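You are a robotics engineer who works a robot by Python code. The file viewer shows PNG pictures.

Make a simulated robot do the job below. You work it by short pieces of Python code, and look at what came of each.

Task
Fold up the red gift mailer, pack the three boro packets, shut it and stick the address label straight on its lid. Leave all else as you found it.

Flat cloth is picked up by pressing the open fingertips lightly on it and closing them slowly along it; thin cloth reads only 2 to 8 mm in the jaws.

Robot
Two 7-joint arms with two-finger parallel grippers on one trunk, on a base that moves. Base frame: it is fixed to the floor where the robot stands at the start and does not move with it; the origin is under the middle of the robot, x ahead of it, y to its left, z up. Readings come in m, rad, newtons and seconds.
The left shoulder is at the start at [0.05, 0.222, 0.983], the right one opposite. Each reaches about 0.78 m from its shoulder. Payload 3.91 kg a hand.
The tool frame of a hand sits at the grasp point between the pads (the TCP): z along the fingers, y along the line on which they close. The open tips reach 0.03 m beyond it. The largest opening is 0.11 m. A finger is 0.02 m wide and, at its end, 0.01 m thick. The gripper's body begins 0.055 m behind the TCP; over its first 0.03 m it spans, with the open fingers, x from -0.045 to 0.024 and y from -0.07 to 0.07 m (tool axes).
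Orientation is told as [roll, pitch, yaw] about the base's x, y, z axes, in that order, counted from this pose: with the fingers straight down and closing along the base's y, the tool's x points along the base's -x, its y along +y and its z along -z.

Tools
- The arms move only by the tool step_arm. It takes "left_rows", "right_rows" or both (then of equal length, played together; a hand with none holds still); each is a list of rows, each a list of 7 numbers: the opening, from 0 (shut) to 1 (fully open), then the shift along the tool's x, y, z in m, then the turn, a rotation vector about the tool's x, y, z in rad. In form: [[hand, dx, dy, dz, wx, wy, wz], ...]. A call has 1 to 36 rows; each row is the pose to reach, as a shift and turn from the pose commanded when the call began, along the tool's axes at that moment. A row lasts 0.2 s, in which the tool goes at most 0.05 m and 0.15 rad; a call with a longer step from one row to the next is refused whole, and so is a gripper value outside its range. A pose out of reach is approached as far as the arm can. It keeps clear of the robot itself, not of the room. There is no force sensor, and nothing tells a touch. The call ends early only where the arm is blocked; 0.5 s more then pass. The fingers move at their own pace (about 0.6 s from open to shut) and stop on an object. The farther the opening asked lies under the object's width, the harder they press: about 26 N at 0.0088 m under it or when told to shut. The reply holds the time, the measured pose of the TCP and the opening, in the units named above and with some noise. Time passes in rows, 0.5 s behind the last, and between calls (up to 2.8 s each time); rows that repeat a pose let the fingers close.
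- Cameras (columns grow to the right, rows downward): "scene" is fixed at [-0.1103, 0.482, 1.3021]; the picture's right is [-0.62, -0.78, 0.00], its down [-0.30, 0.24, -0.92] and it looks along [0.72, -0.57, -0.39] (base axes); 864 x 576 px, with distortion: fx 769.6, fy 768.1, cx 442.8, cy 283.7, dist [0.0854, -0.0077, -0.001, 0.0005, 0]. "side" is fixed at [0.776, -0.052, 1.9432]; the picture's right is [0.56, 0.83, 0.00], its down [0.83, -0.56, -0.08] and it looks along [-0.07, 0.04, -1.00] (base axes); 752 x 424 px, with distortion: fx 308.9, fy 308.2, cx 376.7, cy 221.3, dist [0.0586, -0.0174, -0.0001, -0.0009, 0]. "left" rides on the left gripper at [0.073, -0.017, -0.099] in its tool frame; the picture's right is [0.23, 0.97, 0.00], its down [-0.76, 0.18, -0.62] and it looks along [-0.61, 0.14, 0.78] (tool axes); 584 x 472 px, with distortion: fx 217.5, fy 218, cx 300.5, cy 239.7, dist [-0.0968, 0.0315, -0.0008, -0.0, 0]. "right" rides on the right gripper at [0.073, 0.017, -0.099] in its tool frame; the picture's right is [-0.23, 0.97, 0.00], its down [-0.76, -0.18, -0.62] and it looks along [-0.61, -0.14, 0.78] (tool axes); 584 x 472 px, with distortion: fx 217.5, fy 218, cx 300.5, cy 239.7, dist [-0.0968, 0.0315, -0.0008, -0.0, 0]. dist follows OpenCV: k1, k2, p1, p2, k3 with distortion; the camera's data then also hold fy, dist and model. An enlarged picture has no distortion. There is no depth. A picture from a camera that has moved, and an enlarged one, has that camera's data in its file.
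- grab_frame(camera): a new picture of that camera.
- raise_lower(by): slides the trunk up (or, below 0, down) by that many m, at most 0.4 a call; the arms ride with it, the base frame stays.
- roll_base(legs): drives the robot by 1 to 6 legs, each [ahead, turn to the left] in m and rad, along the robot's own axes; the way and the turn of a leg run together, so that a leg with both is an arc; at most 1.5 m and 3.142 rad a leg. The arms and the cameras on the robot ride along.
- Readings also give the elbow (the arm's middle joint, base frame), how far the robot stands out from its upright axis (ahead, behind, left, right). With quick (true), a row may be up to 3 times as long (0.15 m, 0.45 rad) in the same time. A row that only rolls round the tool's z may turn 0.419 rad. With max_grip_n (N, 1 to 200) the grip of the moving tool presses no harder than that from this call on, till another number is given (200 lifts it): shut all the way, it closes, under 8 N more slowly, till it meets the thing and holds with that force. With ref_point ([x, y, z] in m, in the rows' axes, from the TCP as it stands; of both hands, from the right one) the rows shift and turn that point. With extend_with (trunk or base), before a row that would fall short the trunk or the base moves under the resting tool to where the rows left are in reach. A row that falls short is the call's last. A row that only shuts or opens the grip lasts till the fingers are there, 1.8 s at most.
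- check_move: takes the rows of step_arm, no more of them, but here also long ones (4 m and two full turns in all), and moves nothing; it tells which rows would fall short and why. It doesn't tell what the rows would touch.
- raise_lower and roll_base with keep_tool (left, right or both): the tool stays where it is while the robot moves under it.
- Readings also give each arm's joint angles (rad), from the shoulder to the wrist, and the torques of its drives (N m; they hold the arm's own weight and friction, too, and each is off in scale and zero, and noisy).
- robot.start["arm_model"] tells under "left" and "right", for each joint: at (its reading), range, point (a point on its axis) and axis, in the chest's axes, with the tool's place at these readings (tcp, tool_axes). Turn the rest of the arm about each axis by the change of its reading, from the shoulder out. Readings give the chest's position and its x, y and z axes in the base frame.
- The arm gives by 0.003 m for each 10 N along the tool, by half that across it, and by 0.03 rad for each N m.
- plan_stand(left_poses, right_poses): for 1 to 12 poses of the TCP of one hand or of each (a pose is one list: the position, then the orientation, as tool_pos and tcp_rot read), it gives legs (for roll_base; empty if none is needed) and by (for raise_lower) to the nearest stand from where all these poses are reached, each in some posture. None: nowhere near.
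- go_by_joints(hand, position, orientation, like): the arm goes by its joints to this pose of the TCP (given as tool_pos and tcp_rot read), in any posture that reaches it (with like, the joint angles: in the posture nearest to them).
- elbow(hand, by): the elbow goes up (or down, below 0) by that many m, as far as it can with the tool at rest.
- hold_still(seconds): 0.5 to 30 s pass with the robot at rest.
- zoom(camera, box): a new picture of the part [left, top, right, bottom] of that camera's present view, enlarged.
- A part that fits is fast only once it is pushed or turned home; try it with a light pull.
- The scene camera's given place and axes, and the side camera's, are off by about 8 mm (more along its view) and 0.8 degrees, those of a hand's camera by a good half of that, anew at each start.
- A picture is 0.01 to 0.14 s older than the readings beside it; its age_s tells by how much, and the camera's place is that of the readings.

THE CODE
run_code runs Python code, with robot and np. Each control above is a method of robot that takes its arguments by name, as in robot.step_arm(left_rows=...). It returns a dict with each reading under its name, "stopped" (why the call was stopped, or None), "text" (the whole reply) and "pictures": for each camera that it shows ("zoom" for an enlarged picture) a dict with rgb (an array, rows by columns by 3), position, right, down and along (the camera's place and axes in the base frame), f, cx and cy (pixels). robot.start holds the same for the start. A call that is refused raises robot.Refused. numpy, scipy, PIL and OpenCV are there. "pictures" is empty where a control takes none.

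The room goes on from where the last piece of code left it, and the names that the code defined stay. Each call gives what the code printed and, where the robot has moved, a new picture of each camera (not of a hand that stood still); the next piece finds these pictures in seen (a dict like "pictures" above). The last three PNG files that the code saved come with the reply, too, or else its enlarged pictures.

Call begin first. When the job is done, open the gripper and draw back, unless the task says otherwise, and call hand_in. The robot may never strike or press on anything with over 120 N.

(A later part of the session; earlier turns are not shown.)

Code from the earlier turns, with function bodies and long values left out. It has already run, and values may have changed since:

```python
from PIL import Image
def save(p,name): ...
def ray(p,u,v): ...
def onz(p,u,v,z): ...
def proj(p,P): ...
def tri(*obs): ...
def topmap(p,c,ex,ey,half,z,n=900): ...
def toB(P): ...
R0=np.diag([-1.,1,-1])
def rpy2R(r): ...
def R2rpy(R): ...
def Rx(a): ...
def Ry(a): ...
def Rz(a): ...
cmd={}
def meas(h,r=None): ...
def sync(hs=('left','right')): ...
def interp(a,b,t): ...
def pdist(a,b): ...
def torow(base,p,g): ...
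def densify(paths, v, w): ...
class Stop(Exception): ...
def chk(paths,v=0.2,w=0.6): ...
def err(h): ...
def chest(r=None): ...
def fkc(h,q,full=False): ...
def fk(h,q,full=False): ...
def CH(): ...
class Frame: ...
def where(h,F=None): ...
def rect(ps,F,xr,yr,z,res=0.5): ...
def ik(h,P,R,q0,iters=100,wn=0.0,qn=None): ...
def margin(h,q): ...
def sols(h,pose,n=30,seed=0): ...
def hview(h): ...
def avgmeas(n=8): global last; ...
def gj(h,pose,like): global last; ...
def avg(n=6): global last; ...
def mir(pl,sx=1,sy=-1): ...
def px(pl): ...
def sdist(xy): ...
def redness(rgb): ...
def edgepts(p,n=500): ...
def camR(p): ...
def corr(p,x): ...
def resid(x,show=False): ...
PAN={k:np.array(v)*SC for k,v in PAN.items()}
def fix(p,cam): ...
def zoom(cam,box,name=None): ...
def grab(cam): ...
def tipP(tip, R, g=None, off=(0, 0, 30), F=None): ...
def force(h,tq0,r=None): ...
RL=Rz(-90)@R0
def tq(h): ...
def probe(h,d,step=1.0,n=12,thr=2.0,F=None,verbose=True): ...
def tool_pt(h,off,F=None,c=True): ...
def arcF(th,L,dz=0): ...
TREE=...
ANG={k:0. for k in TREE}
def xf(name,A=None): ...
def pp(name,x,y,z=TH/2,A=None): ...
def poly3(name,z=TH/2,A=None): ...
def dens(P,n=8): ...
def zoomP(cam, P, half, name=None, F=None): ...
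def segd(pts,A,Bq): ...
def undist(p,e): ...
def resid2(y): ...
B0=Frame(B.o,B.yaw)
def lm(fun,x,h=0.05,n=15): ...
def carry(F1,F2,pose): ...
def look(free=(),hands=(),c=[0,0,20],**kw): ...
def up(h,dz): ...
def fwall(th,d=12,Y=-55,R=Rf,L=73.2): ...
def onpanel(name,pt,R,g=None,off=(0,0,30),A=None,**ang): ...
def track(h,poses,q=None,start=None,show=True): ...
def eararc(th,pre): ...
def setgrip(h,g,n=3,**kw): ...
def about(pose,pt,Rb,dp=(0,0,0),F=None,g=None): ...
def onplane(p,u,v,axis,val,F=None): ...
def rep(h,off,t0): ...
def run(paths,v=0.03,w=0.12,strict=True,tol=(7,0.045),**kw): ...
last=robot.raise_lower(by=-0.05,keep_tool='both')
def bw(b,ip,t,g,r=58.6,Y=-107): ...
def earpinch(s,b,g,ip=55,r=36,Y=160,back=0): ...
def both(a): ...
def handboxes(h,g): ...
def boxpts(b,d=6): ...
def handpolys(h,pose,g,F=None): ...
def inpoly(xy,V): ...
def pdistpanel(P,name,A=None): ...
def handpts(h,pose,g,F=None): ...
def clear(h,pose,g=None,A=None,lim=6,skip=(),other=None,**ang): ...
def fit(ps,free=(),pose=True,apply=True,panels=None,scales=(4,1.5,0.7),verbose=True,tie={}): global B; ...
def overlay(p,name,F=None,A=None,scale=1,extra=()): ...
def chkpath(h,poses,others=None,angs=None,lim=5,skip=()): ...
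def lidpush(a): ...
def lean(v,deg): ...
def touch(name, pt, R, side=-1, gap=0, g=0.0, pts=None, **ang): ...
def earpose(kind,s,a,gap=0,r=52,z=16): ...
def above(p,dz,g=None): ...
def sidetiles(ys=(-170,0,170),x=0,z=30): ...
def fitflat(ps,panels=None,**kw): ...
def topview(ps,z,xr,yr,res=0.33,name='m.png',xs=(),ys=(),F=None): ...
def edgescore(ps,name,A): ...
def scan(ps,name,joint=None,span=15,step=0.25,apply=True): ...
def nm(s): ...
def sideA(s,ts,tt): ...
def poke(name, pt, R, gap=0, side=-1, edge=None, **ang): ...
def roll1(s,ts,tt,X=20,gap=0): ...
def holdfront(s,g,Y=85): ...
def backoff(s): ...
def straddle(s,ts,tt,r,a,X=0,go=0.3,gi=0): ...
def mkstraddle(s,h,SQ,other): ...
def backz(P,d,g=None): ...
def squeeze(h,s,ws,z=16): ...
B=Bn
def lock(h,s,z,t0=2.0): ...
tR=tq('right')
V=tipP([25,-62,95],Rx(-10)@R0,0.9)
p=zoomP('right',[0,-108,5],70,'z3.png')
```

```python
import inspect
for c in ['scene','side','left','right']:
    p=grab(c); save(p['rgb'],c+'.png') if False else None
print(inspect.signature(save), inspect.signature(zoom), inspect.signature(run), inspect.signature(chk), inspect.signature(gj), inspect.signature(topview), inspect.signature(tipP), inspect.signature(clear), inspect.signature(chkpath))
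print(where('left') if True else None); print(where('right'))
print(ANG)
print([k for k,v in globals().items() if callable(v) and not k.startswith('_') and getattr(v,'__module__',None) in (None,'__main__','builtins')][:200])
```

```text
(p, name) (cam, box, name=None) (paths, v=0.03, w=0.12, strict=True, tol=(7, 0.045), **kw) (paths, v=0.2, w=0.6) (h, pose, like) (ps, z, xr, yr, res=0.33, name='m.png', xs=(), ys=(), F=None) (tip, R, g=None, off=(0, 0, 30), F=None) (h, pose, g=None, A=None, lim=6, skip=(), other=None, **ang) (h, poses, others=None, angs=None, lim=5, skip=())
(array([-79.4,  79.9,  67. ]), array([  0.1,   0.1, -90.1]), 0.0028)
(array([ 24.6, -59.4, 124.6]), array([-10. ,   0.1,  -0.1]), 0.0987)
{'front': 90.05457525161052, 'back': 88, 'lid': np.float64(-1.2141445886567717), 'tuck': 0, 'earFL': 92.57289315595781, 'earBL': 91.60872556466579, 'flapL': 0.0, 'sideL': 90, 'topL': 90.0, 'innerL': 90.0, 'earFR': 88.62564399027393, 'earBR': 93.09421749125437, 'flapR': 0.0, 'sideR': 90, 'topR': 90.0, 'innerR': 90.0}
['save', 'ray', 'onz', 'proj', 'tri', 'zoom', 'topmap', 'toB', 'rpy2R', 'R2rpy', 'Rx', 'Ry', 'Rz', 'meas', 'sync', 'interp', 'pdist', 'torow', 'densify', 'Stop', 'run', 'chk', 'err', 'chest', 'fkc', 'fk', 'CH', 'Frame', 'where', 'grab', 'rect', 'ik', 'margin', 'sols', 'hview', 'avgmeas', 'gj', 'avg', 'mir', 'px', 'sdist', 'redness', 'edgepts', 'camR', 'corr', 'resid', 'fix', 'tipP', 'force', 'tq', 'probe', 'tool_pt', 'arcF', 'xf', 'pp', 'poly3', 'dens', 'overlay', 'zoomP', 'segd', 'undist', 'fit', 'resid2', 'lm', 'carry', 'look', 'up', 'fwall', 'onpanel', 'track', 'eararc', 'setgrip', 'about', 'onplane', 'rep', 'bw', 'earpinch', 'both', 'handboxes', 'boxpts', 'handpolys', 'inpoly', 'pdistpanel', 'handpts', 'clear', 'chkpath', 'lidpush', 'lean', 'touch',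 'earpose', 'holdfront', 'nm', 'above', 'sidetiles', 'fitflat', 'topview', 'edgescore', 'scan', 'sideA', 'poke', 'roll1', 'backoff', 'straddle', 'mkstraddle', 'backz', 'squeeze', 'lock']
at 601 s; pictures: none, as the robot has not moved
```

```python
print(PAN); print(TREE)
for c in ['scene','side','right']:
    p=grab(c); save(p,c+'.png')
```

```text
{'base': array([[ -76.6104, -118.0148],
       [ -76.6104,  118.0148],
       [  76.6104,  118.0148],
       [  76.6104, -118.0148]]), 'front': array([[ -76.6104, -115.4363],
       [ -76.6104,  115.4363],
       [-149.7499,  115.4363],
       [-149.7499,   10.9089],
       [-142.8078,    8.9255],
       [-139.3368,    0.    ],
       [-142.8078,   -8.9255],
       [-149.7499,  -10.9089],
       [-149.7499, -115.4363]]), 'back': array([[  76.6104, -115.4363],
       [  76.6104,  115.4363],
       [ 150.2457,  115.4363],
       [ 150.2457, -115.4363]]), 'lid': array([[ 150.2457, -106.9075],
       [ 150.2457,  106.9075],
       [ 299.2022,  106.9075],
       [ 299.2022, -106.9075]]), 'tuck': array([[ 299.2022, -102.1473],
       [ 299.2022,  102.1473],
       [ 346.1106,  102.1473],
       [ 354.0444,  100.6597],
       [ 359.9947,   96.1969],
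       [ 364.4575,   90.2466],
       [ 365.945 ,   82.3128],
       [ 365.945 ,  -82.3128],
       [ 364.4575,  -90.2466],
       [ 359.9947,  -96.1969],
       [ 354.0444, -100.6597],
       [ 346.1106, -102.1473]]), 'earBL': array([[ 80.0319, 115.4363],
       [ 80.0319, 183.4684],
       [ 83.3046, 187.4353],
       [132.3948, 187.4353],
       [144.5929, 161.1547],
       [147.7664, 115.4363]]), 'earBR': array([[  80.0319, -115.4363],
       [  80.0319, -183.4684],
       [  83.3046, -187.4353],
       [ 132.3948, -187.4353],
       [ 144.5929, -161.1547],
       [ 147.7664, -115.4363]]), 'earFL': array([[ -80.0319,  115.4363],
       [ -80.0319,  183.4684],
       [ -83.3046,  187.4353],
       [-132.3948,  187.4353],
       [-144.5929,  161.1547],
       [-147.7664,  115.4363]]), 'earFR': array([[ -80.0319, -115.4363],
       [ -80.0319, -183.4684],
       [ -83.3046, -187.4353],
       [-132.3948, -187.4353],
       [-144.5929, -161.1547],
       [-147.7664, -115.4363]]), 'sideL': array([[-75.8667, 118.0148],
       [-77.5526, 123.9651],
       [-77.5526, 191.6997],
       [ 77.5526, 191.6997],
       [ 77.5526, 123.9651],
       [ 75.8667, 118.0148]]), 'sideR': array([[ -75.8667, -118.0148],
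       [ -77.5526, -123.9651],
       [ -77.5526, -191.6997],
       [  77.5526, -191.6997],
       [  77.5526, -123.9651],
       [  75.8667, -118.0148]]), 'topL': array([[-73.8832, 191.6997],
       [-73.6849, 198.3442],
       [ 73.6849, 198.3442],
       [ 73.8832, 191.6997]]), 'topR': array([[ -73.8832, -191.6997],
       [ -73.6849, -198.3442],
       [  73.6849, -198.3442],
       [  73.8832, -191.6997]]), 'innerL': array([[-73.6849, 198.3442],
       [-70.7097, 269.4506],
       [-55.5364, 269.4506],
       [-52.5612, 272.4258],
       [-28.7599, 272.4258],
       [-25.7847, 269.4506],
       [ 25.7847, 269.4506],
       [ 28.7599, 272.4258],
       [ 52.5612, 272.4258],
       [ 55.5364, 269.4506],
       [ 70.7097, 269.4506],
       [ 73.6849, 198.3442]]), 'innerR': array([[ -73.6849, -198.3442],
       [ -70.7097, -269.4506],
       [ -55.5364, -269.4506],
       [ -52.5612, -272.4258],
       [ -28.7599, -272.4258],
       [ -25.7847, -269.4506],
       [  25.7847, -269.4506],
       [  28.7599, -272.4258],
       [  52.5612, -272.4258],
       [  55.5364, -269.4506],
       [  70.7097, -269.4506],
       [  73.6849, -198.3442]]), 'flapL': array([[153.2209, 106.9075],
       [154.2126, 116.0314],
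       [159.1712, 126.9403],
       [167.6008, 137.8492],
       [178.5098, 148.2623],
       [195.369 , 160.6588],
       [215.2035, 170.7744],
       [270.0456, 170.7744],
       [292.5577, 106.9075]]), 'flapR': array([[ 153.2209, -106.9075],
       [ 154.2126, -116.0314],
       [ 159.1712, -126.9403],
       [ 167.6008, -137.8492],
       [ 178.5098, -148.2623],
       [ 195.369 , -160.6588],
       [ 215.2035, -170.7744],
       [ 270.0456, -170.7744],
       [ 292.5577, -106.9075]])}
{'front': ('base', (np.float64(-76.61044642816572), 0), (0, 1)), 'back': ('base', (np.float64(76.61044642816572), 0), (0, -1)), 'lid': ('back', (np.float64(150.24572988824733), 0), (0, -1)), 'tuck': ('lid', (np.float64(299.20222249032486), 0), (0, -1)), 'earFL': ('front', (0, np.float64(115.43632316166331)), (1, 0)), 'earBL': ('back', (0, np.float64(115.43632316166331)), (1, 0)), 'flapL': ('lid', (0, np.float64(106.90752265315552)), (1, 0)), 'sideL': ('base', (0, np.float64(118.01479773400285)), (1, 0)), 'topL': ('sideL', (0, np.float64(191.69966724355254)), (1, 0)), 'innerL': ('topL', (0, np.float64(198.3441978722737)), (1, 0)), 'earFR': ('front', (0, np.float64(-115.43632316166331)), (-1, 0)), 'earBR': ('back', (0, np.float64(-115.43632316166331)), (-1, 0)), 'flapR': ('lid', (0, np.float64(-106.90752265315552)), (-1, 0)), 'sideR': ('base', (0, np.float64(-118.01479773400285)), (-1, 0)), 'topR': ('sideR', (0, np.float64(-191.69966724355254)), (-1, 0)), 'innerR': ('topR', (0, np.float64(-198.3441978722737)), (-1, 0))}
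at 601 s; pictures: scene.png, side.png, right.png
```

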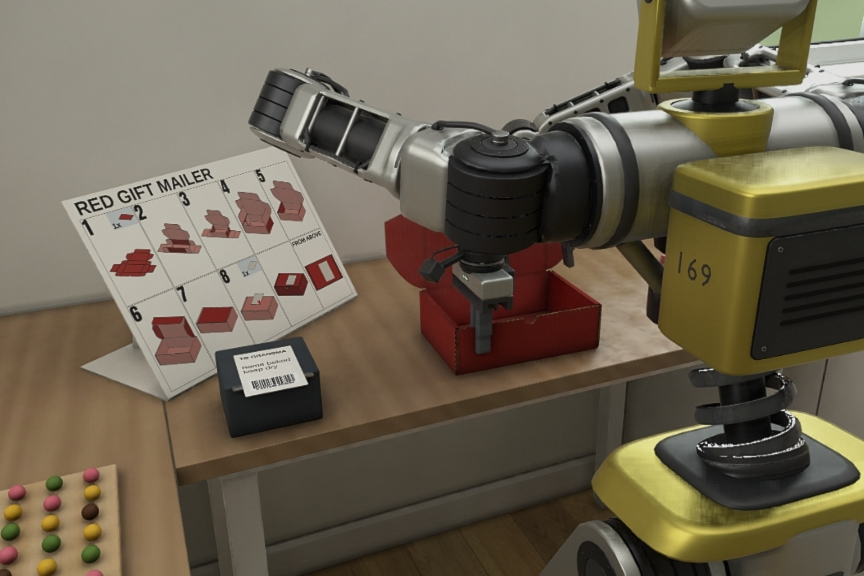

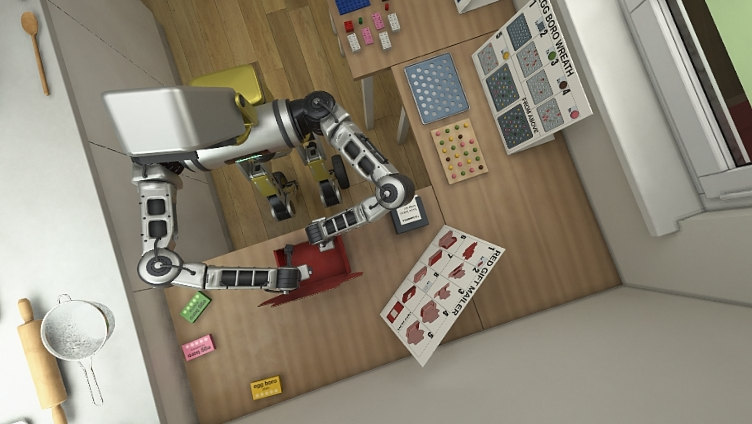

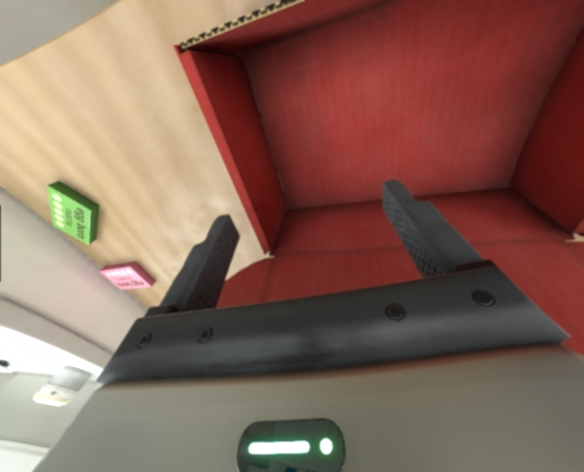

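```python
zoom('scene',[130,220,370,400],'card.png')
zoom('side',[150,270,320,420],'pk.png')
```

```text
at 601 s; pictures: card.png, pk.png
```

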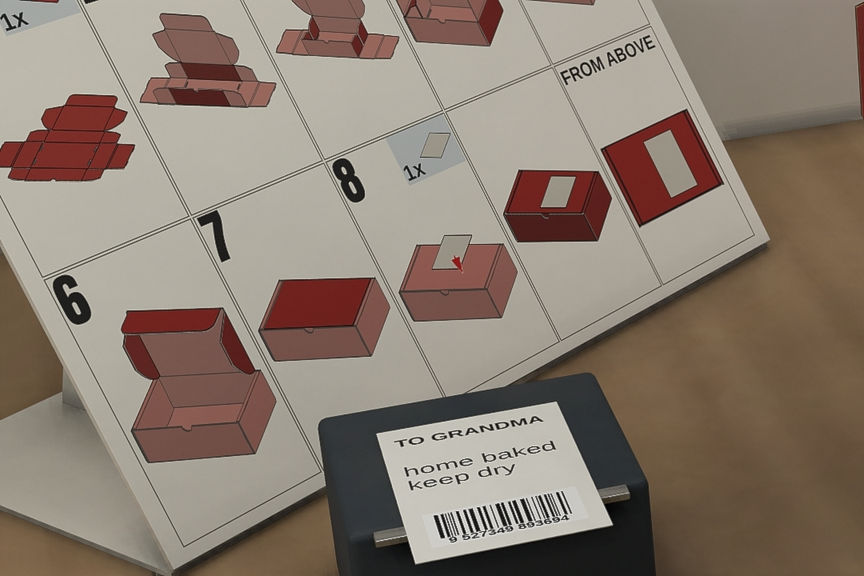

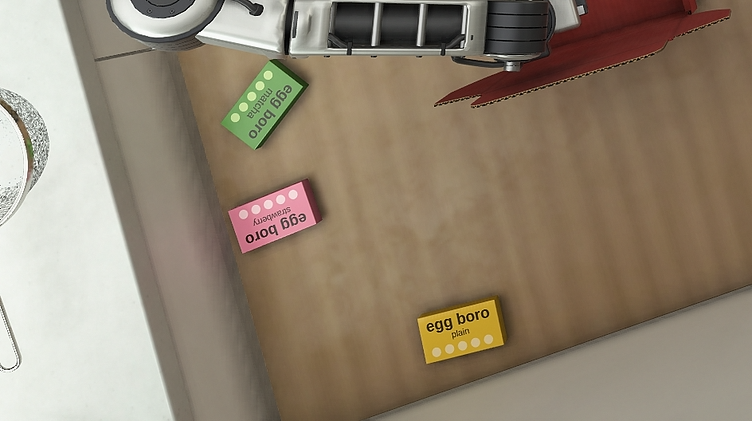

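```python
print(last['text'])
p=zoom('side',[150,270,320,420],'pk.png')
cor={'green':[(276,59),(308,84),(255,150),(222,124)],'pink':[(229,210),(304,180),(317,222),(241,253)],'yellow':[(417,314),(495,298),(504,345),(426,363)]}
for k,v in cor.items():
    P=np.array([B0.inv(onz(p,u,w,B0.o[2]+0.018)) for u,w in v]); print(k,P.round(0)[:,:2].tolist(),P.mean(0).round(0),np.linalg.norm(P-np.roll(P,1,0),axis=1).round(0))
im=topview(grab('side'),0,(-750,480),(-750,650),res=1.5,name='m.png',xs=(-600,-400,-200,0,200,400),ys=(-600,-400,-200,0,200,400),F=B0)
```

```text
time: 600.7
left_tool_pos: [0.642, -0.1791, 0.8068]
left_tcp_rot: [0.001, 0.001, -1.882]
left_width: 0.0028
left_joint angles: [1.754, 0.496, -2.168, 2.035, 1.484, -1.047, -0.058]
left_joint torques: [11.32, 0.04, 5.09, 0.6, -0.12, 0.09, -0.03]
left_elbow: [0.6849, 0.0651, 1.1415]
right_tool_pos: [0.6987, -0.3434, 0.8644]
right_tcp_rot: [-0.174, 0.001, -0.311]
right_width: 0.0987
right_joint angles: [1.775, 0.148, -2.026, 1.468, 1.777, -1.344, 1.241]
right_joint torques: [12.0, 0.31, 5.27, -2.3, -0.06, -0.12, 0.02]
right_elbow: [0.5284, -0.5141, 1.1578]
right joints allow a turn about the tool's z of: [1.745, -4.189]
trunk travel left (down, up): [-0.349, 0.134]
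robot x, y, heading: [0.2789, -0.1731, -0.304]
stands out: [0.498, 0.293, 0.418, 0.315]
chest position: [0.2787, -0.172, 1.1048]
chest axes: [[0.9531, -0.3027, -0.0001], [0.3027, 0.9531, -0.0004], [0.0002, 0.0003, 1.0]]
green [[-52.0, -408.0], [-9.0, -376.0], [54.0, -463.0], [9.0, -496.0]] [   0. -436.   18.] [107.  54. 107.  56.]
pink [[118.0, -514.0], [109.0, -411.0], [165.0, -408.0], [175.0, -512.0]] [ 142. -461.   18.] [ 57. 103.  56. 104.]
yellow [[314.0, -313.0], [323.0, -211.0], [383.0, -216.0], [375.0, -317.0]] [ 349. -264.   18.] [ 62. 102.  60. 102.]
at 601 s; pictures: pk.png, m.png
```

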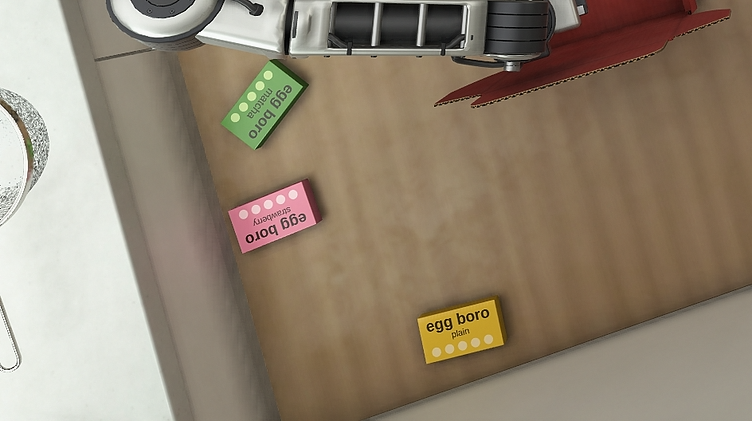

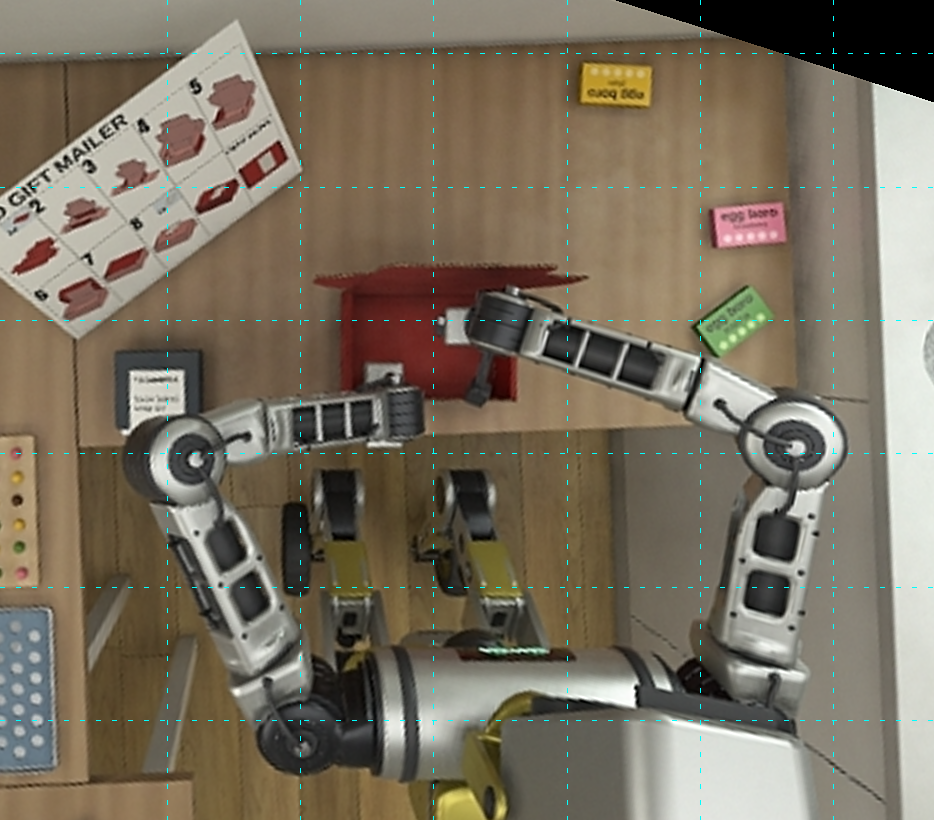

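```python
print(robot.start['text'][:1500] if 'text' in robot.start else robot.start.keys())
zoom('scene',[500,330,864,576],'a.png')
zoom('side',[220,120,400,260],'b.png')
print(B0.inv(grab('side')['position']), B0.inv(grab('scene')['position']))
```

```text
time: 0.0
left_tool_pos: [0.3348, 0.4247, 0.9802]
left_tcp_rot: [0.0, 0.0, 0.0]
left_width: 0.1097
left_joint angles: [0.068, 1.988, 0.232, 1.799, 2.053, -1.749, 0.307]
left_joint torques: [5.45, 9.12, 5.41, -1.71, -0.04, 0.0, -0.05]
left_elbow: [0.0595, 0.4914, 1.1099]
right_tool_pos: [0.3311, -0.2303, 0.9918]
right_tcp_rot: [0.0, 0.001, -0.001]
right_width: 0.1102
right_joint angles: [1.92, 0.99, -1.253, 2.026, -1.093, 2.011, -1.965]
right_joint torques: [7.45, -1.21, 4.16, -2.86, 0.04, 0.02, -0.02]
right_elbow: [0.2151, -0.4609, 1.051]
trunk travel left (down, up): [-0.225, 0.257]
robot x, y, heading: [-0.0017, -0.0027, -0.006]
stands out: [0.38, 0.293, 0.56, 0.528]
chest position: [0.001, 0.001, 0.9832]
chest axes: [[1.0, 0.0, 0.0], [0.0, 1.0, 0.0], [0.0, 0.0, 1.0]]
[ -21.0385  264.2511 1193.7508] [-1030.0484   502.8945   558.4357]
at 601 s; pictures: a.png, b.png
```

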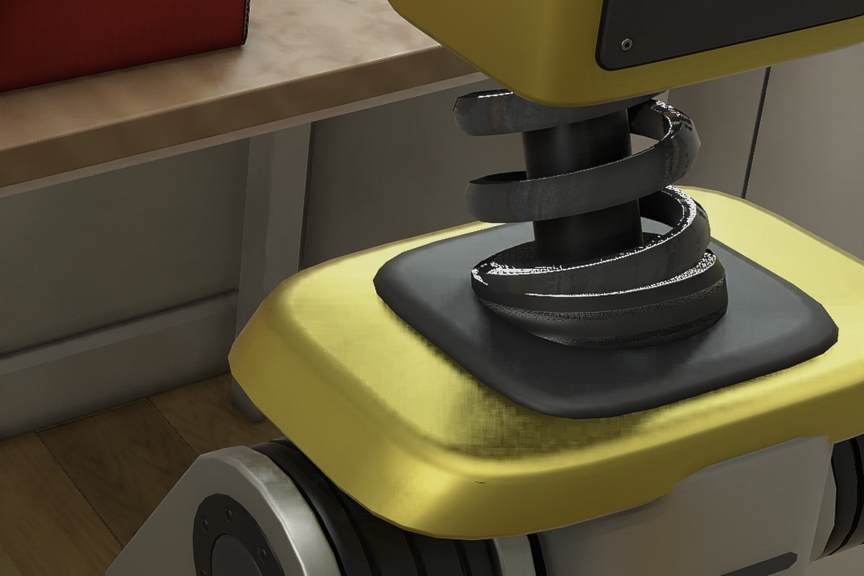

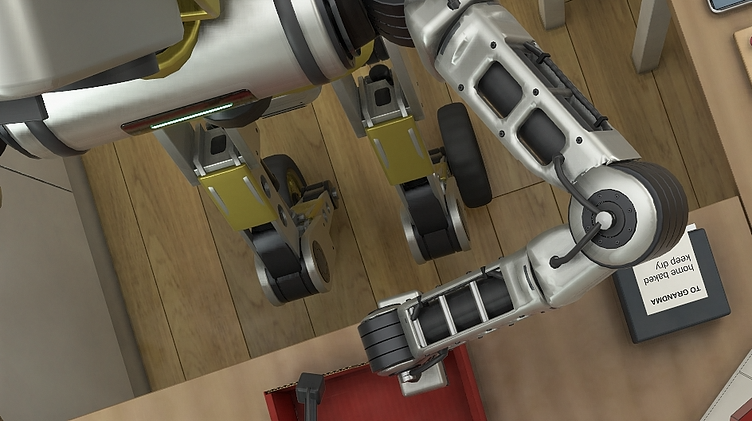

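```python
setgrip('left',0.25,3)
pl=[up('left',70)+(0.25,), B0.pose([-150,200,190],RL,0.25)]
pr=[B0.pose([-30,-60,170],R0,0.9), B0.pose([-60,-330,170],R0,1.0)]
chkpath('left',pl); chkpath('right',pr)
print(chk({'left':pl})); print(chk({'right':pr}))
track('left',pl); track('right',pr)
```

```text
every row is in reach
every row is in reach
True [ 1.91  0.55 -2.08  2.1   1.67 -1.15 -0.12] m 0.41 elbow [-127.  340.  442.]
True [ 2.13  0.99 -2.13  2.34  1.74 -1.31 -0.33] m 0.17 elbow [-223.  438.  450.]
True [ 1.86  0.37 -1.95  1.7   1.82 -1.27  1.24] m 0.61 elbow [-103. -336.  440.]
True [ 2.02  1.18 -2.13  1.93  1.68 -1.38  0.69] m 0.44 elbow [-256. -515.  411.]
at 602 s; pictures: scene, left, side
```

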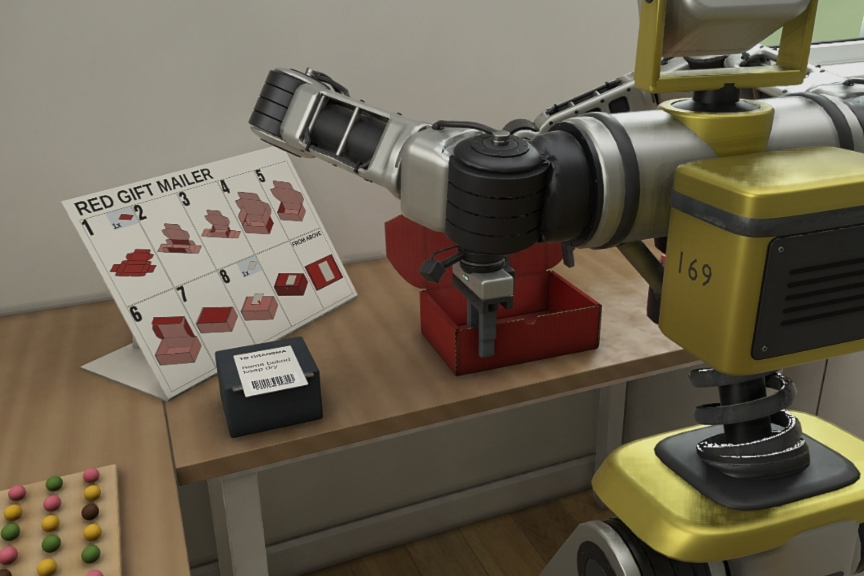

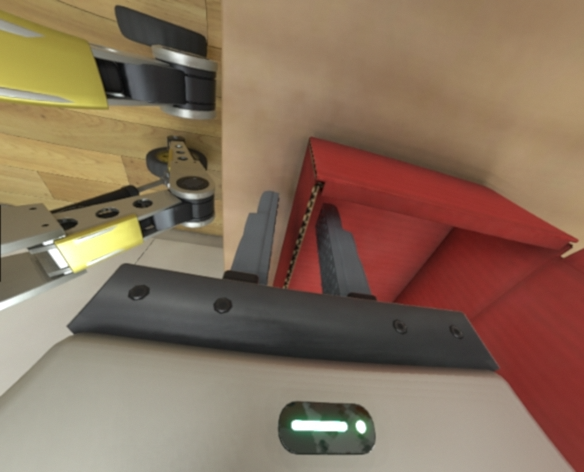

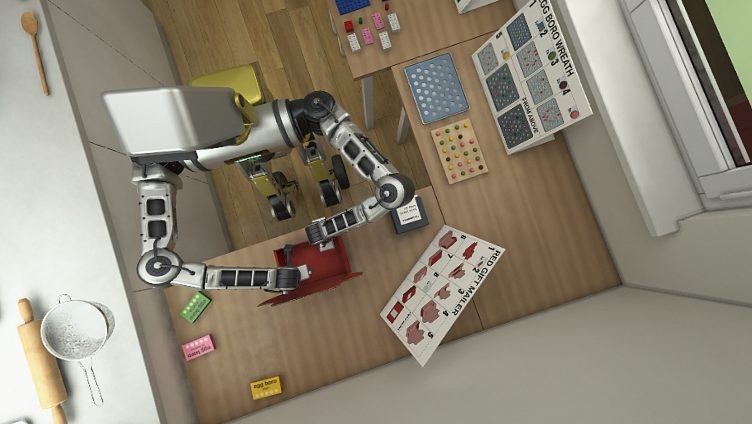

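```python
pl=[up('left',70)+(0.25,), B0.pose([-150,230,170],RL,0.25)]
pr=[B0.pose([-40,-60,170],R0,0.9), B0.pose([-60,-330,170],R0,1.0)]
print(chk({'left':pl,'right':pr}))
run({'left':pl,'right':pr},v=0.04)
print(where('left',B0),where('right',B0)); print(last['text'])
```

```text
every row is in reach
(array([-152.7,  228.9,  168.9]), array([  0.1,   0. , -90. ]), 0.0276) (array([ -60.9, -330.7,  169.2]), array([0.2, 0.1, 0. ]), 0.1092)
time: 603.9
left_tool_pos: [0.6454, -0.0445, 0.9087]
left_tcp_rot: [0.001, 0.0, -1.881]
left_width: 0.0276
left_joint angles: [2.035, 1.122, -2.126, 2.354, 1.618, -1.34, -0.401]
left_joint torques: [7.51, -2.94, 4.47, 0.0, -0.17, 0.02, -0.01]
left_elbow: [0.597, 0.2323, 1.1641]
right_tool_pos: [0.562, -0.6054, 0.909]
right_tcp_rot: [0.004, 0.002, -0.31]
right_width: 0.1092
right_joint angles: [2.026, 1.182, -2.15, 1.923, 1.682, -1.37, 0.682]
right_joint torques: [7.66, -2.56, 5.24, -0.84, -0.04, 0.06, 0.07]
right_elbow: [0.2919, -0.6908, 1.1547]
left joints allow a turn about the tool's z of: [2.618, -3.316]
right joints allow a turn about the tool's z of: [2.269, -3.665]
trunk travel left (down, up): [-0.349, 0.134]
robot x, y, heading: [0.2789, -0.1732, -0.304]
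stands out: [0.45, 0.293, 0.549, 0.56]
chest position: [0.2778, -0.172, 1.1079]
chest axes: [[0.9531, -0.3027, -0.0001], [0.3027, 0.9531, -0.0002], [0.0002, 0.0001, 1.0]]
at 604 s; pictures: scene, right, left, side
```

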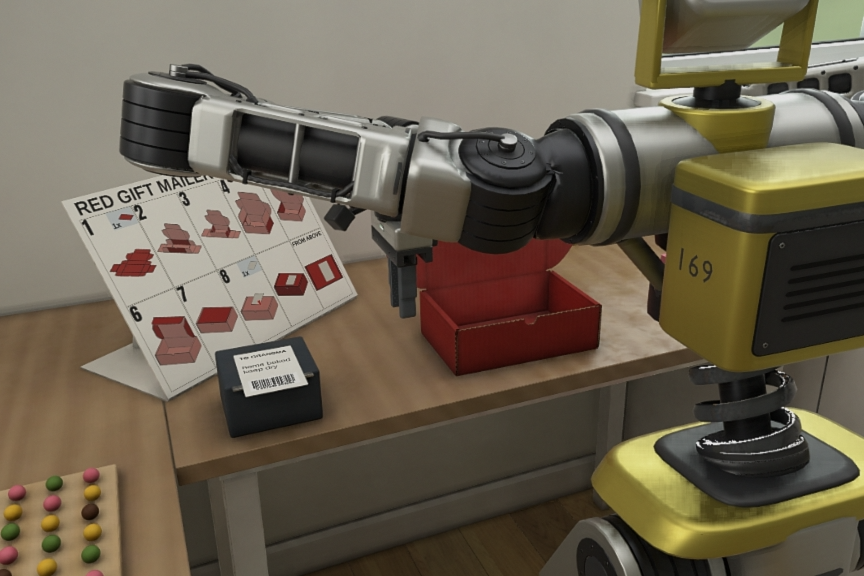

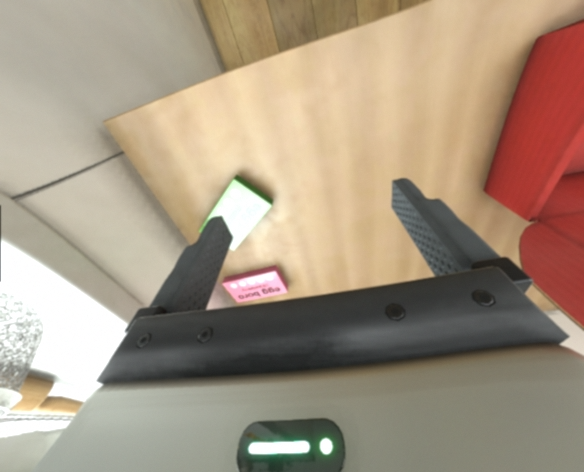

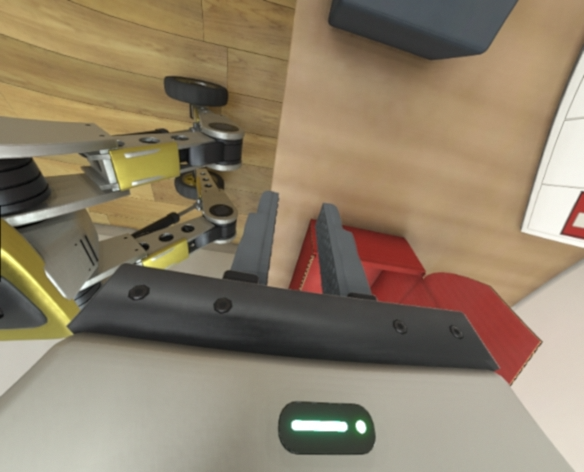

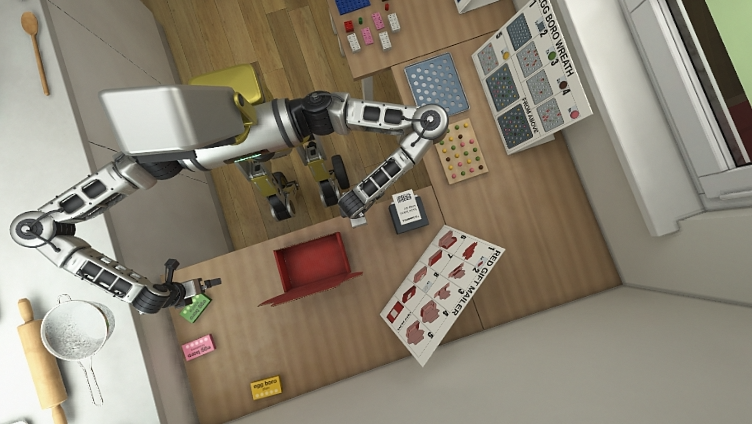

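```python
pL=grab('left'); pS=grab('side'); pC=grab('scene')
zl=zoom('left',[0,60,300,360],'a.png'); zs=zoom('side',[250,130,370,230],'b.png')
for (u,v) in [(241,147),(236,215),(72,328),(20,220)]:
    print([B0.inv(onz(pL,u,v,z)).round(0) for z in (0.3,0.4,0.5,0.6,0.7)])
print([B0.inv(onz(pS,330,207,z)).round(0) for z in (0.3,0.4,0.5,0.6,0.7)])
print([B0.inv(onz(pC,595,480,z)).round(0) for z in (0.6,0.7,0.75,0.8)])
```

```text
[array([-297.,   77., -440.]), array([-279.,  109., -340.]), array([-261.,  142., -240.]), array([-242.,  174., -140.]), array([-224.,  206.,  -40.])]
[array([-298., -181., -440.]), array([-280., -113., -340.]), array([-261.,  -44., -240.]), array([-243.,   25., -140.]), array([-224.,   94.,  -40.])]
[array([-1359., -1328.,  -440.]), array([-1191., -1097.,  -340.]), array([-1022.,  -866.,  -240.]), array([-854., -635., -140.]), array([-685., -405.,  -40.])]
[array([-1167.,  -398.,  -440.]), array([-1026.,  -298.,  -340.]), array([-884., -199., -240.]), array([-743., -100., -140.]), array([-601.,   -1.,  -40.])]
[array([-292.,   81., -440.]), array([-276.,   92., -340.]), array([-259.,  104., -240.]), array([-243.,  115., -140.]), array([-226.,  126.,  -40.])]
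[array([-236.,  -27., -140.]), array([-350.,   49.,  -40.]), array([-407.,   87.,   10.]), array([-464.,  125.,   60.])]
at 604 s; pictures: a.png, b.png
```

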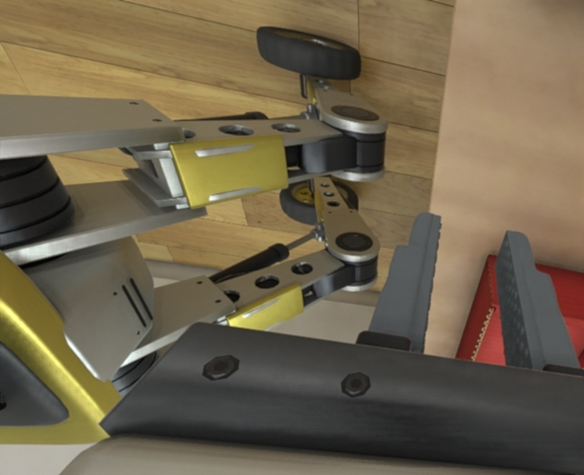

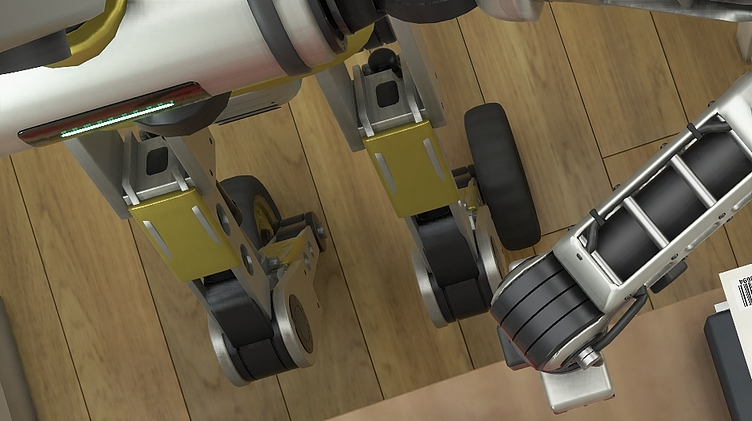

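```python
pl=[B0.pose([-230,430,230],Rz(-20)@R0,0.25)]
pr=[B0.pose([-130,-340,200],R0,1.0)]
print(chk({'left':pl,'right':pr})); track('left',pl); track('right',pr)
run({'left':pl,'right':pr},v=0.04)
last=robot.roll_base(legs=[[0.15,0.0]]); print(last['text']); sync(['left','right'])
print(where('left',B0),where('right',B0))
```

```text
every row is in reach
True [ 2.02  1.94 -1.7   2.26  1.63 -1.9  -0.01] m 0.11 elbow [-458.  483.  327.]
True [ 2.18  1.42 -2.14  2.18  1.66 -1.55  0.74] m 0.33 elbow [-322. -538.  394.]
time: 608.2
left_tool_pos: [0.7691, 0.1262, 0.9696]
left_tcp_rot: [0.004, 0.001, -0.648]
left_width: 0.0276
left_joint angles: [2.094, 1.95, -1.763, 2.278, 1.62, -1.918, 0.01]
left_joint torques: [2.07, -4.64, 4.84, 0.54, -0.04, 0.05, -0.04]
left_elbow: [0.5407, 0.2761, 1.0611]
right_tool_pos: [0.6338, -0.6365, 0.9416]
right_tcp_rot: [0.0, 0.001, -0.306]
right_width: 0.1092
right_joint angles: [2.147, 1.428, -2.107, 2.182, 1.656, -1.555, 0.733]
right_joint torques: [6.23, -3.01, 5.31, -0.74, 0.08, 0.04, 0.02]
right_elbow: [0.3646, -0.7396, 1.1329]
trunk travel left (down, up): [-0.352, 0.131]
robot x, y, heading: [0.4207, -0.2172, -0.306]
stands out: [0.382, 0.293, 0.565, 0.58]
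chest position: [0.4185, -0.2151, 1.1107]
chest axes: [[0.9541, -0.2995, -0.0003], [0.2995, 0.9541, 0.0], [0.0003, -0.0001, 1.0]]
(array([-87. , 429.2, 229.8]), array([  0.2,   0.1, -19.4]), 0.0276) (array([  17. , -338.4,  201.8]), array([0. , 0.1, 0.2]), 0.1092)
at 608 s; pictures: scene, right, left, side
```

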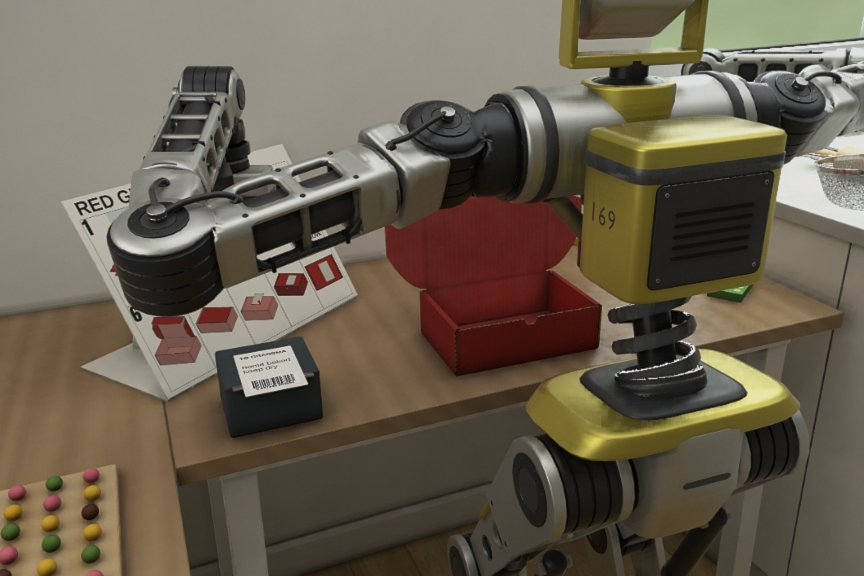

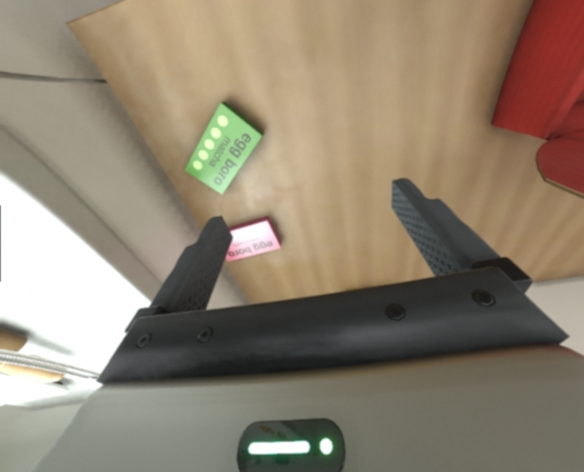

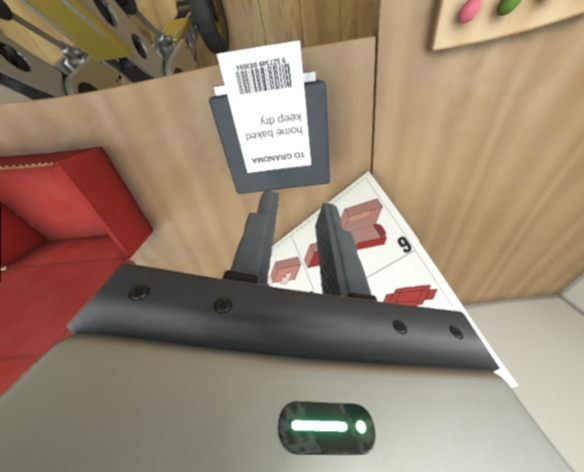

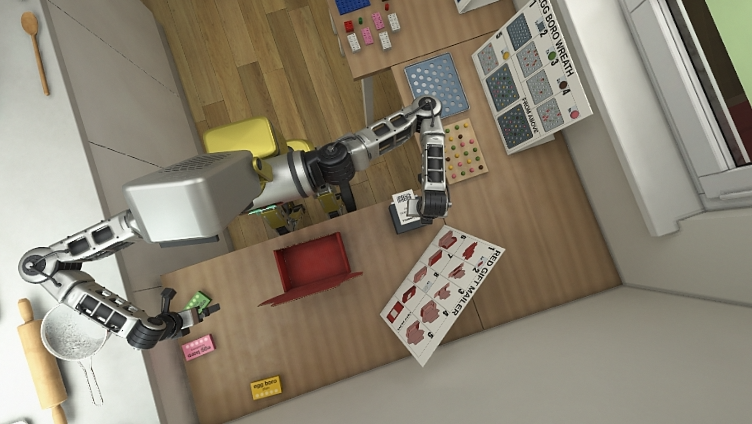

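```python
v0=grab('right')
Rg=Rz(-54)@R0
pr=[B0.pose([0,-436,130],Rg,1.0)]
print(chk({'right':pr})); track('right',pr+[B0.pose([0,-436,33],Rg,1.0)])
run({'right':pr},v=0.04)
v1=grab('right'); 
def pkview(p,c,z,name,half=90,F=None,res=0.25):
    im=np.ascontiguousarray(rect(p,F or B0,(c[0]-half,c[0]+half),(c[1]-half,c[1]+half),z,res))
    Image.fromarray(im).save(name); return im
save(v1,'a.png'); z1=zoomP('right',[0,-436,18],110,'b.png',F=B0)
z0=None
pkview(v0,(0,-436),18,'c.png');
```

```text
every row is in reach
True [ 2.07  1.68 -2.21  2.03  1.46 -1.47  1.32] m 0.36 elbow [-239. -542.  352.]
True [ 1.9   1.54 -2.43  1.91  1.39 -1.07  1.37] m 0.13 elbow [-202. -541.  364.]
at 610 s; pictures: scene, right, side, a.png, b.png, c.png
```

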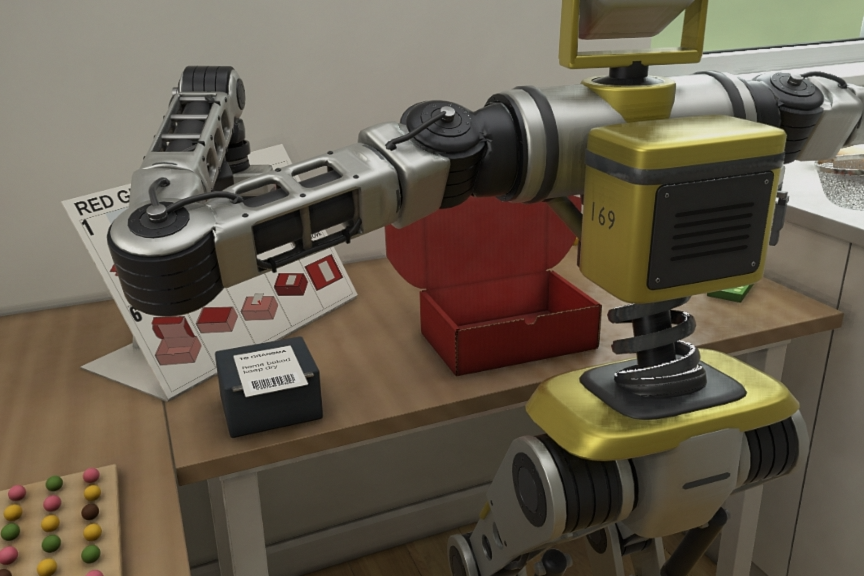

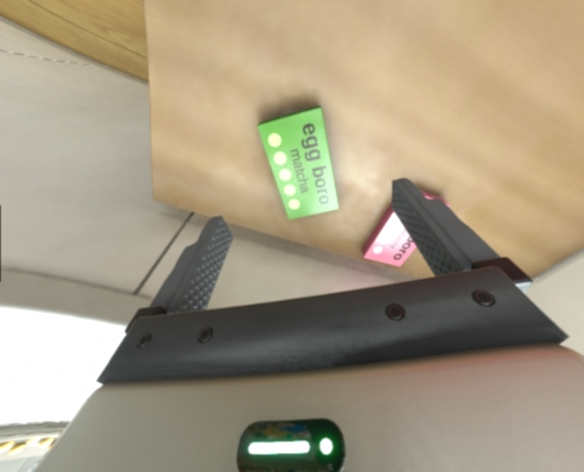

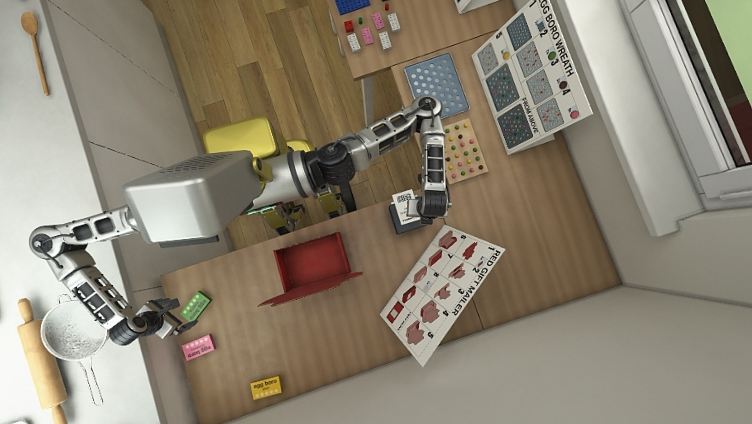

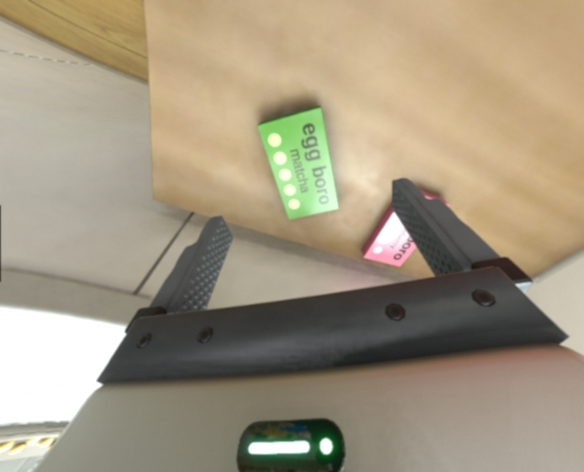

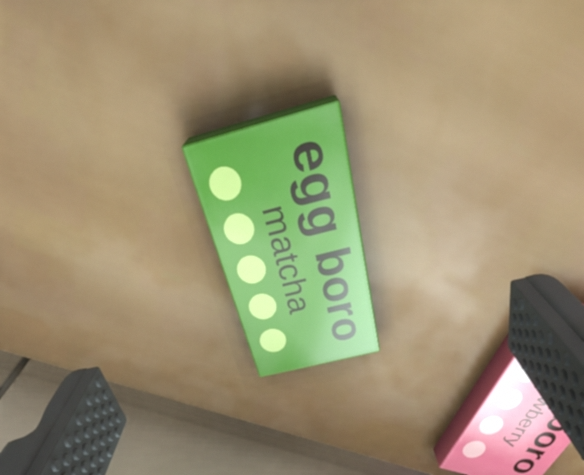

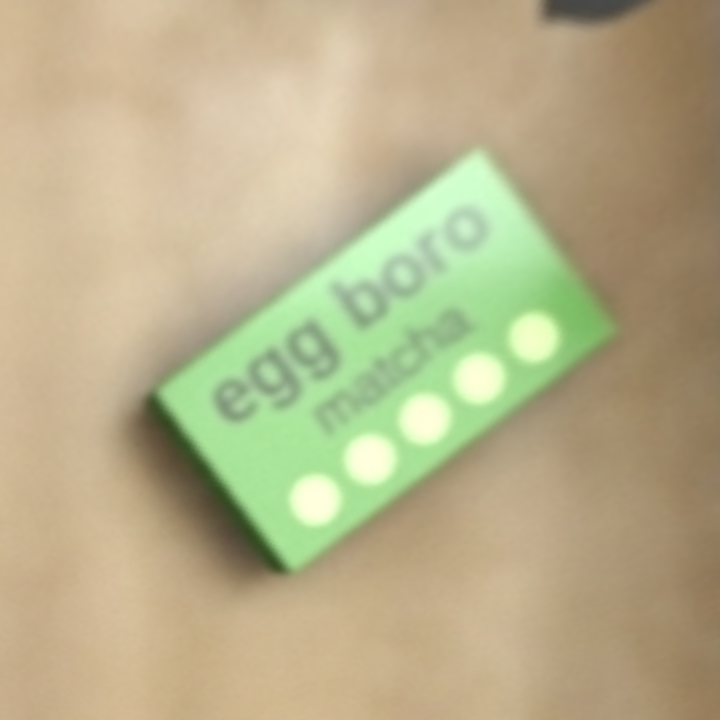

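```python
c0=[(293,571),(155,393),(480,147),(617,327)]; c1=[(183,147),(338,100),(379,350),(260,376)]
for (a,b),(u,v) in zip(c0,c1):
    Pw=B0.P([90-b*0.25,-346-a*0.25,18]); uv=proj(v0,Pw)[0]
    P,e=tri((v0,*uv),(z1,u,v)); print(B0.inv(P).round(1),np.round(e,4))
def quad(p,uvs,z,F=None):
    F=F or B0; P=np.array([F.inv(onz(p,u,w,F.o[2]+z/1000)) for u,w in uvs])[:,:2]; E=np.roll(P,-1,0)-P; L=np.linalg.norm(E,axis=1)
    i=0 if L[0]+L[2]>L[1]+L[3] else 1; d=E[i]-E[i+2]; a=np.degrees(np.arctan2(d[1],d[0]))
    print('centre',P.mean(0).round(1),'sides',L.round(1),'angle',round((a+90)%180-90,1)); return P.mean(0),(a+90)%180-90
for z in (14,18,22,26): quad(z1,c1,z)
```

```text
[ -51.8 -419.2   14.9] [0.0013 0.0013]
[  -7.7 -383.3   22.7] [0.0014 0.0014]
[  31.6 -438.1   73.8] [0.0001 0.0001]
[  15.8 -519.7  -15.3] [0.0011 0.0011]
centre [   2.5 -441.9] sides [ 57.6 102.5  57.8 102.1] angle -53.2
centre [   1.9 -440.5] sides [ 56.5 100.6  56.7 100.2] angle -53.2
centre [   1.3 -439.1] sides [55.4 98.6 55.6 98.3] angle -53.2
centre [   0.7 -437.8] sides [54.3 96.7 54.5 96.3] angle -53.2
at 610 s; pictures: none, as the robot has not moved
```

```python
Rg=Rz(-53.2)@R0
pg=B0.pose([1.7,-440,33.5],Rg,0.8)
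print(chk({'right':[pg]}))
run({'right':[above(pg,40),pg]},v=0.02)
setgrip('right',0.0,3,max_grip_n=10); setgrip('right',0.0,3)
print(where('right',B0))
g1=grab('right'); save(g1,'a.png')
run({'right':[up('right',30)]},v=0.015); run({'right':[up('right',90)]},v=0.03)
print(where('right',B0))
```

```text
every row is in reach
(array([   2. , -438.8,   32.5]), array([ -0.1,  -0.1, -53. ]), 0.057)
(array([   0. , -438.9,  150.6]), array([ -0.1,  -0.1, -53. ]), 0.057)
at 617 s; pictures: scene, right, side, a.png
```

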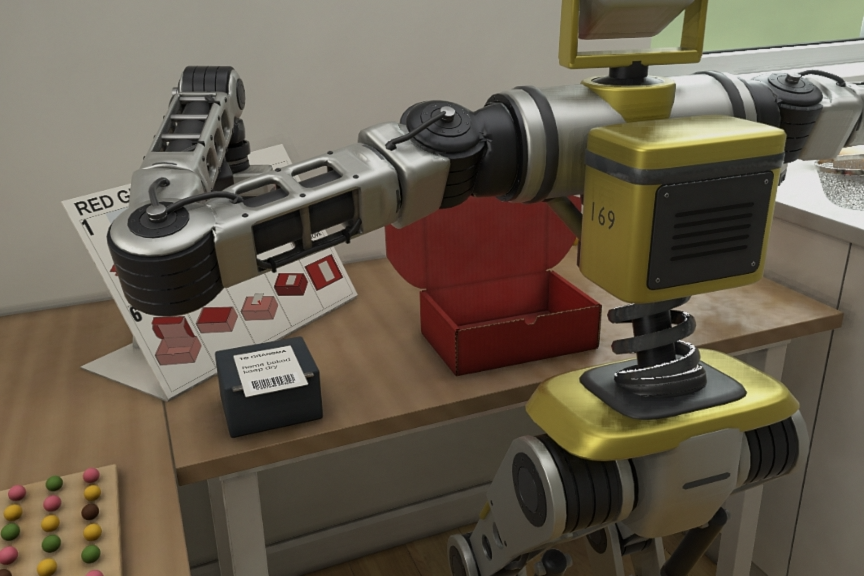

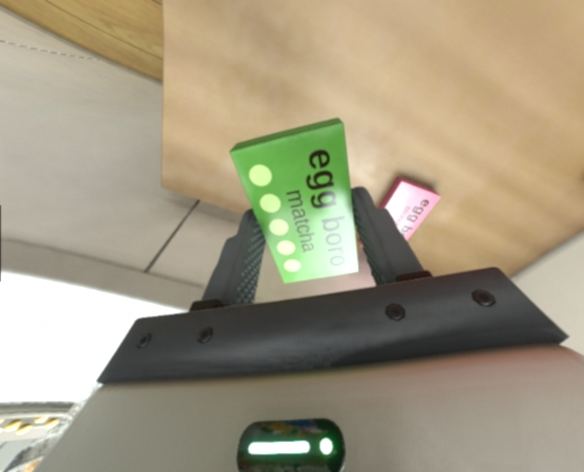

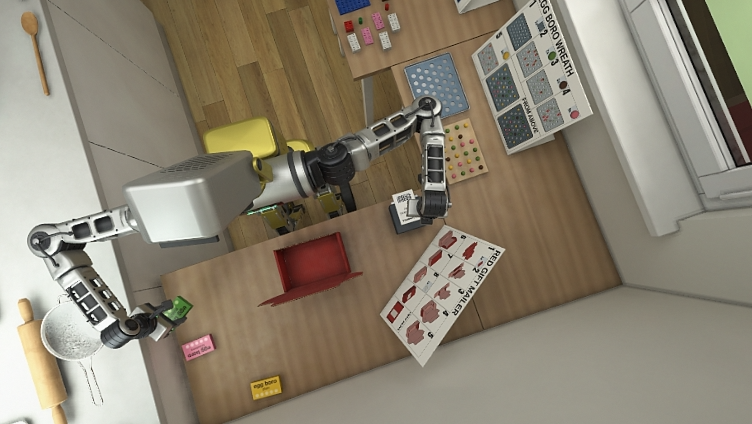

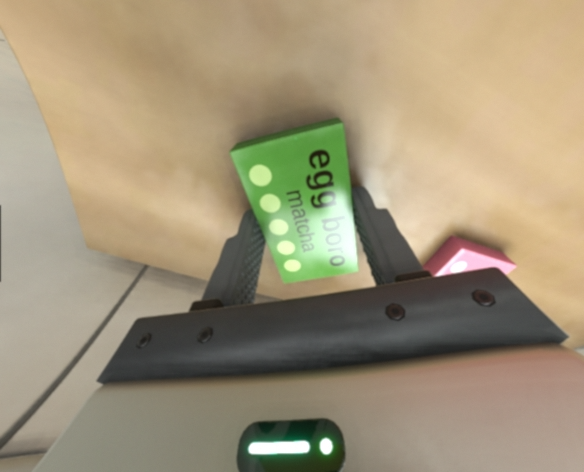

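```python
c,a=quad(g1,[(231,152),(342,124),(359,272),(286,283)],15.5)
pr=[B.pose([5,-260,150],Rz(-20)@R0),B.pose([5,-100,140],R0),B.pose([5,60,130],R0)]
chkpath('right',pr); print(chk({'right':pr})); track('right',pr+[B.pose([5,60,37],R0)])
```

```text
centre [   3.1 -441.5] sides [ 56.5 103.6  56.8 102.7] angle -52.8
every row is in reach
True [ 1.85  1.22 -2.02  2.45  1.49 -1.38  1.56] m 0.07 elbow [-113. -518.  395.]
True [ 1.74  0.52 -1.9   2.29  1.53 -1.29  1.75] m 0.22 elbow [  35. -376.  411.]
True [ 1.66 -0.04 -1.81  1.83  1.59 -1.32  1.86] m 0.37 elbow [  66. -213.  392.]
True [ 1.49 -0.09 -1.99  1.73  1.42 -1.18  1.87] m 0.32 elbow [  63. -199.  339.]
at 617 s; pictures: scene, side
```

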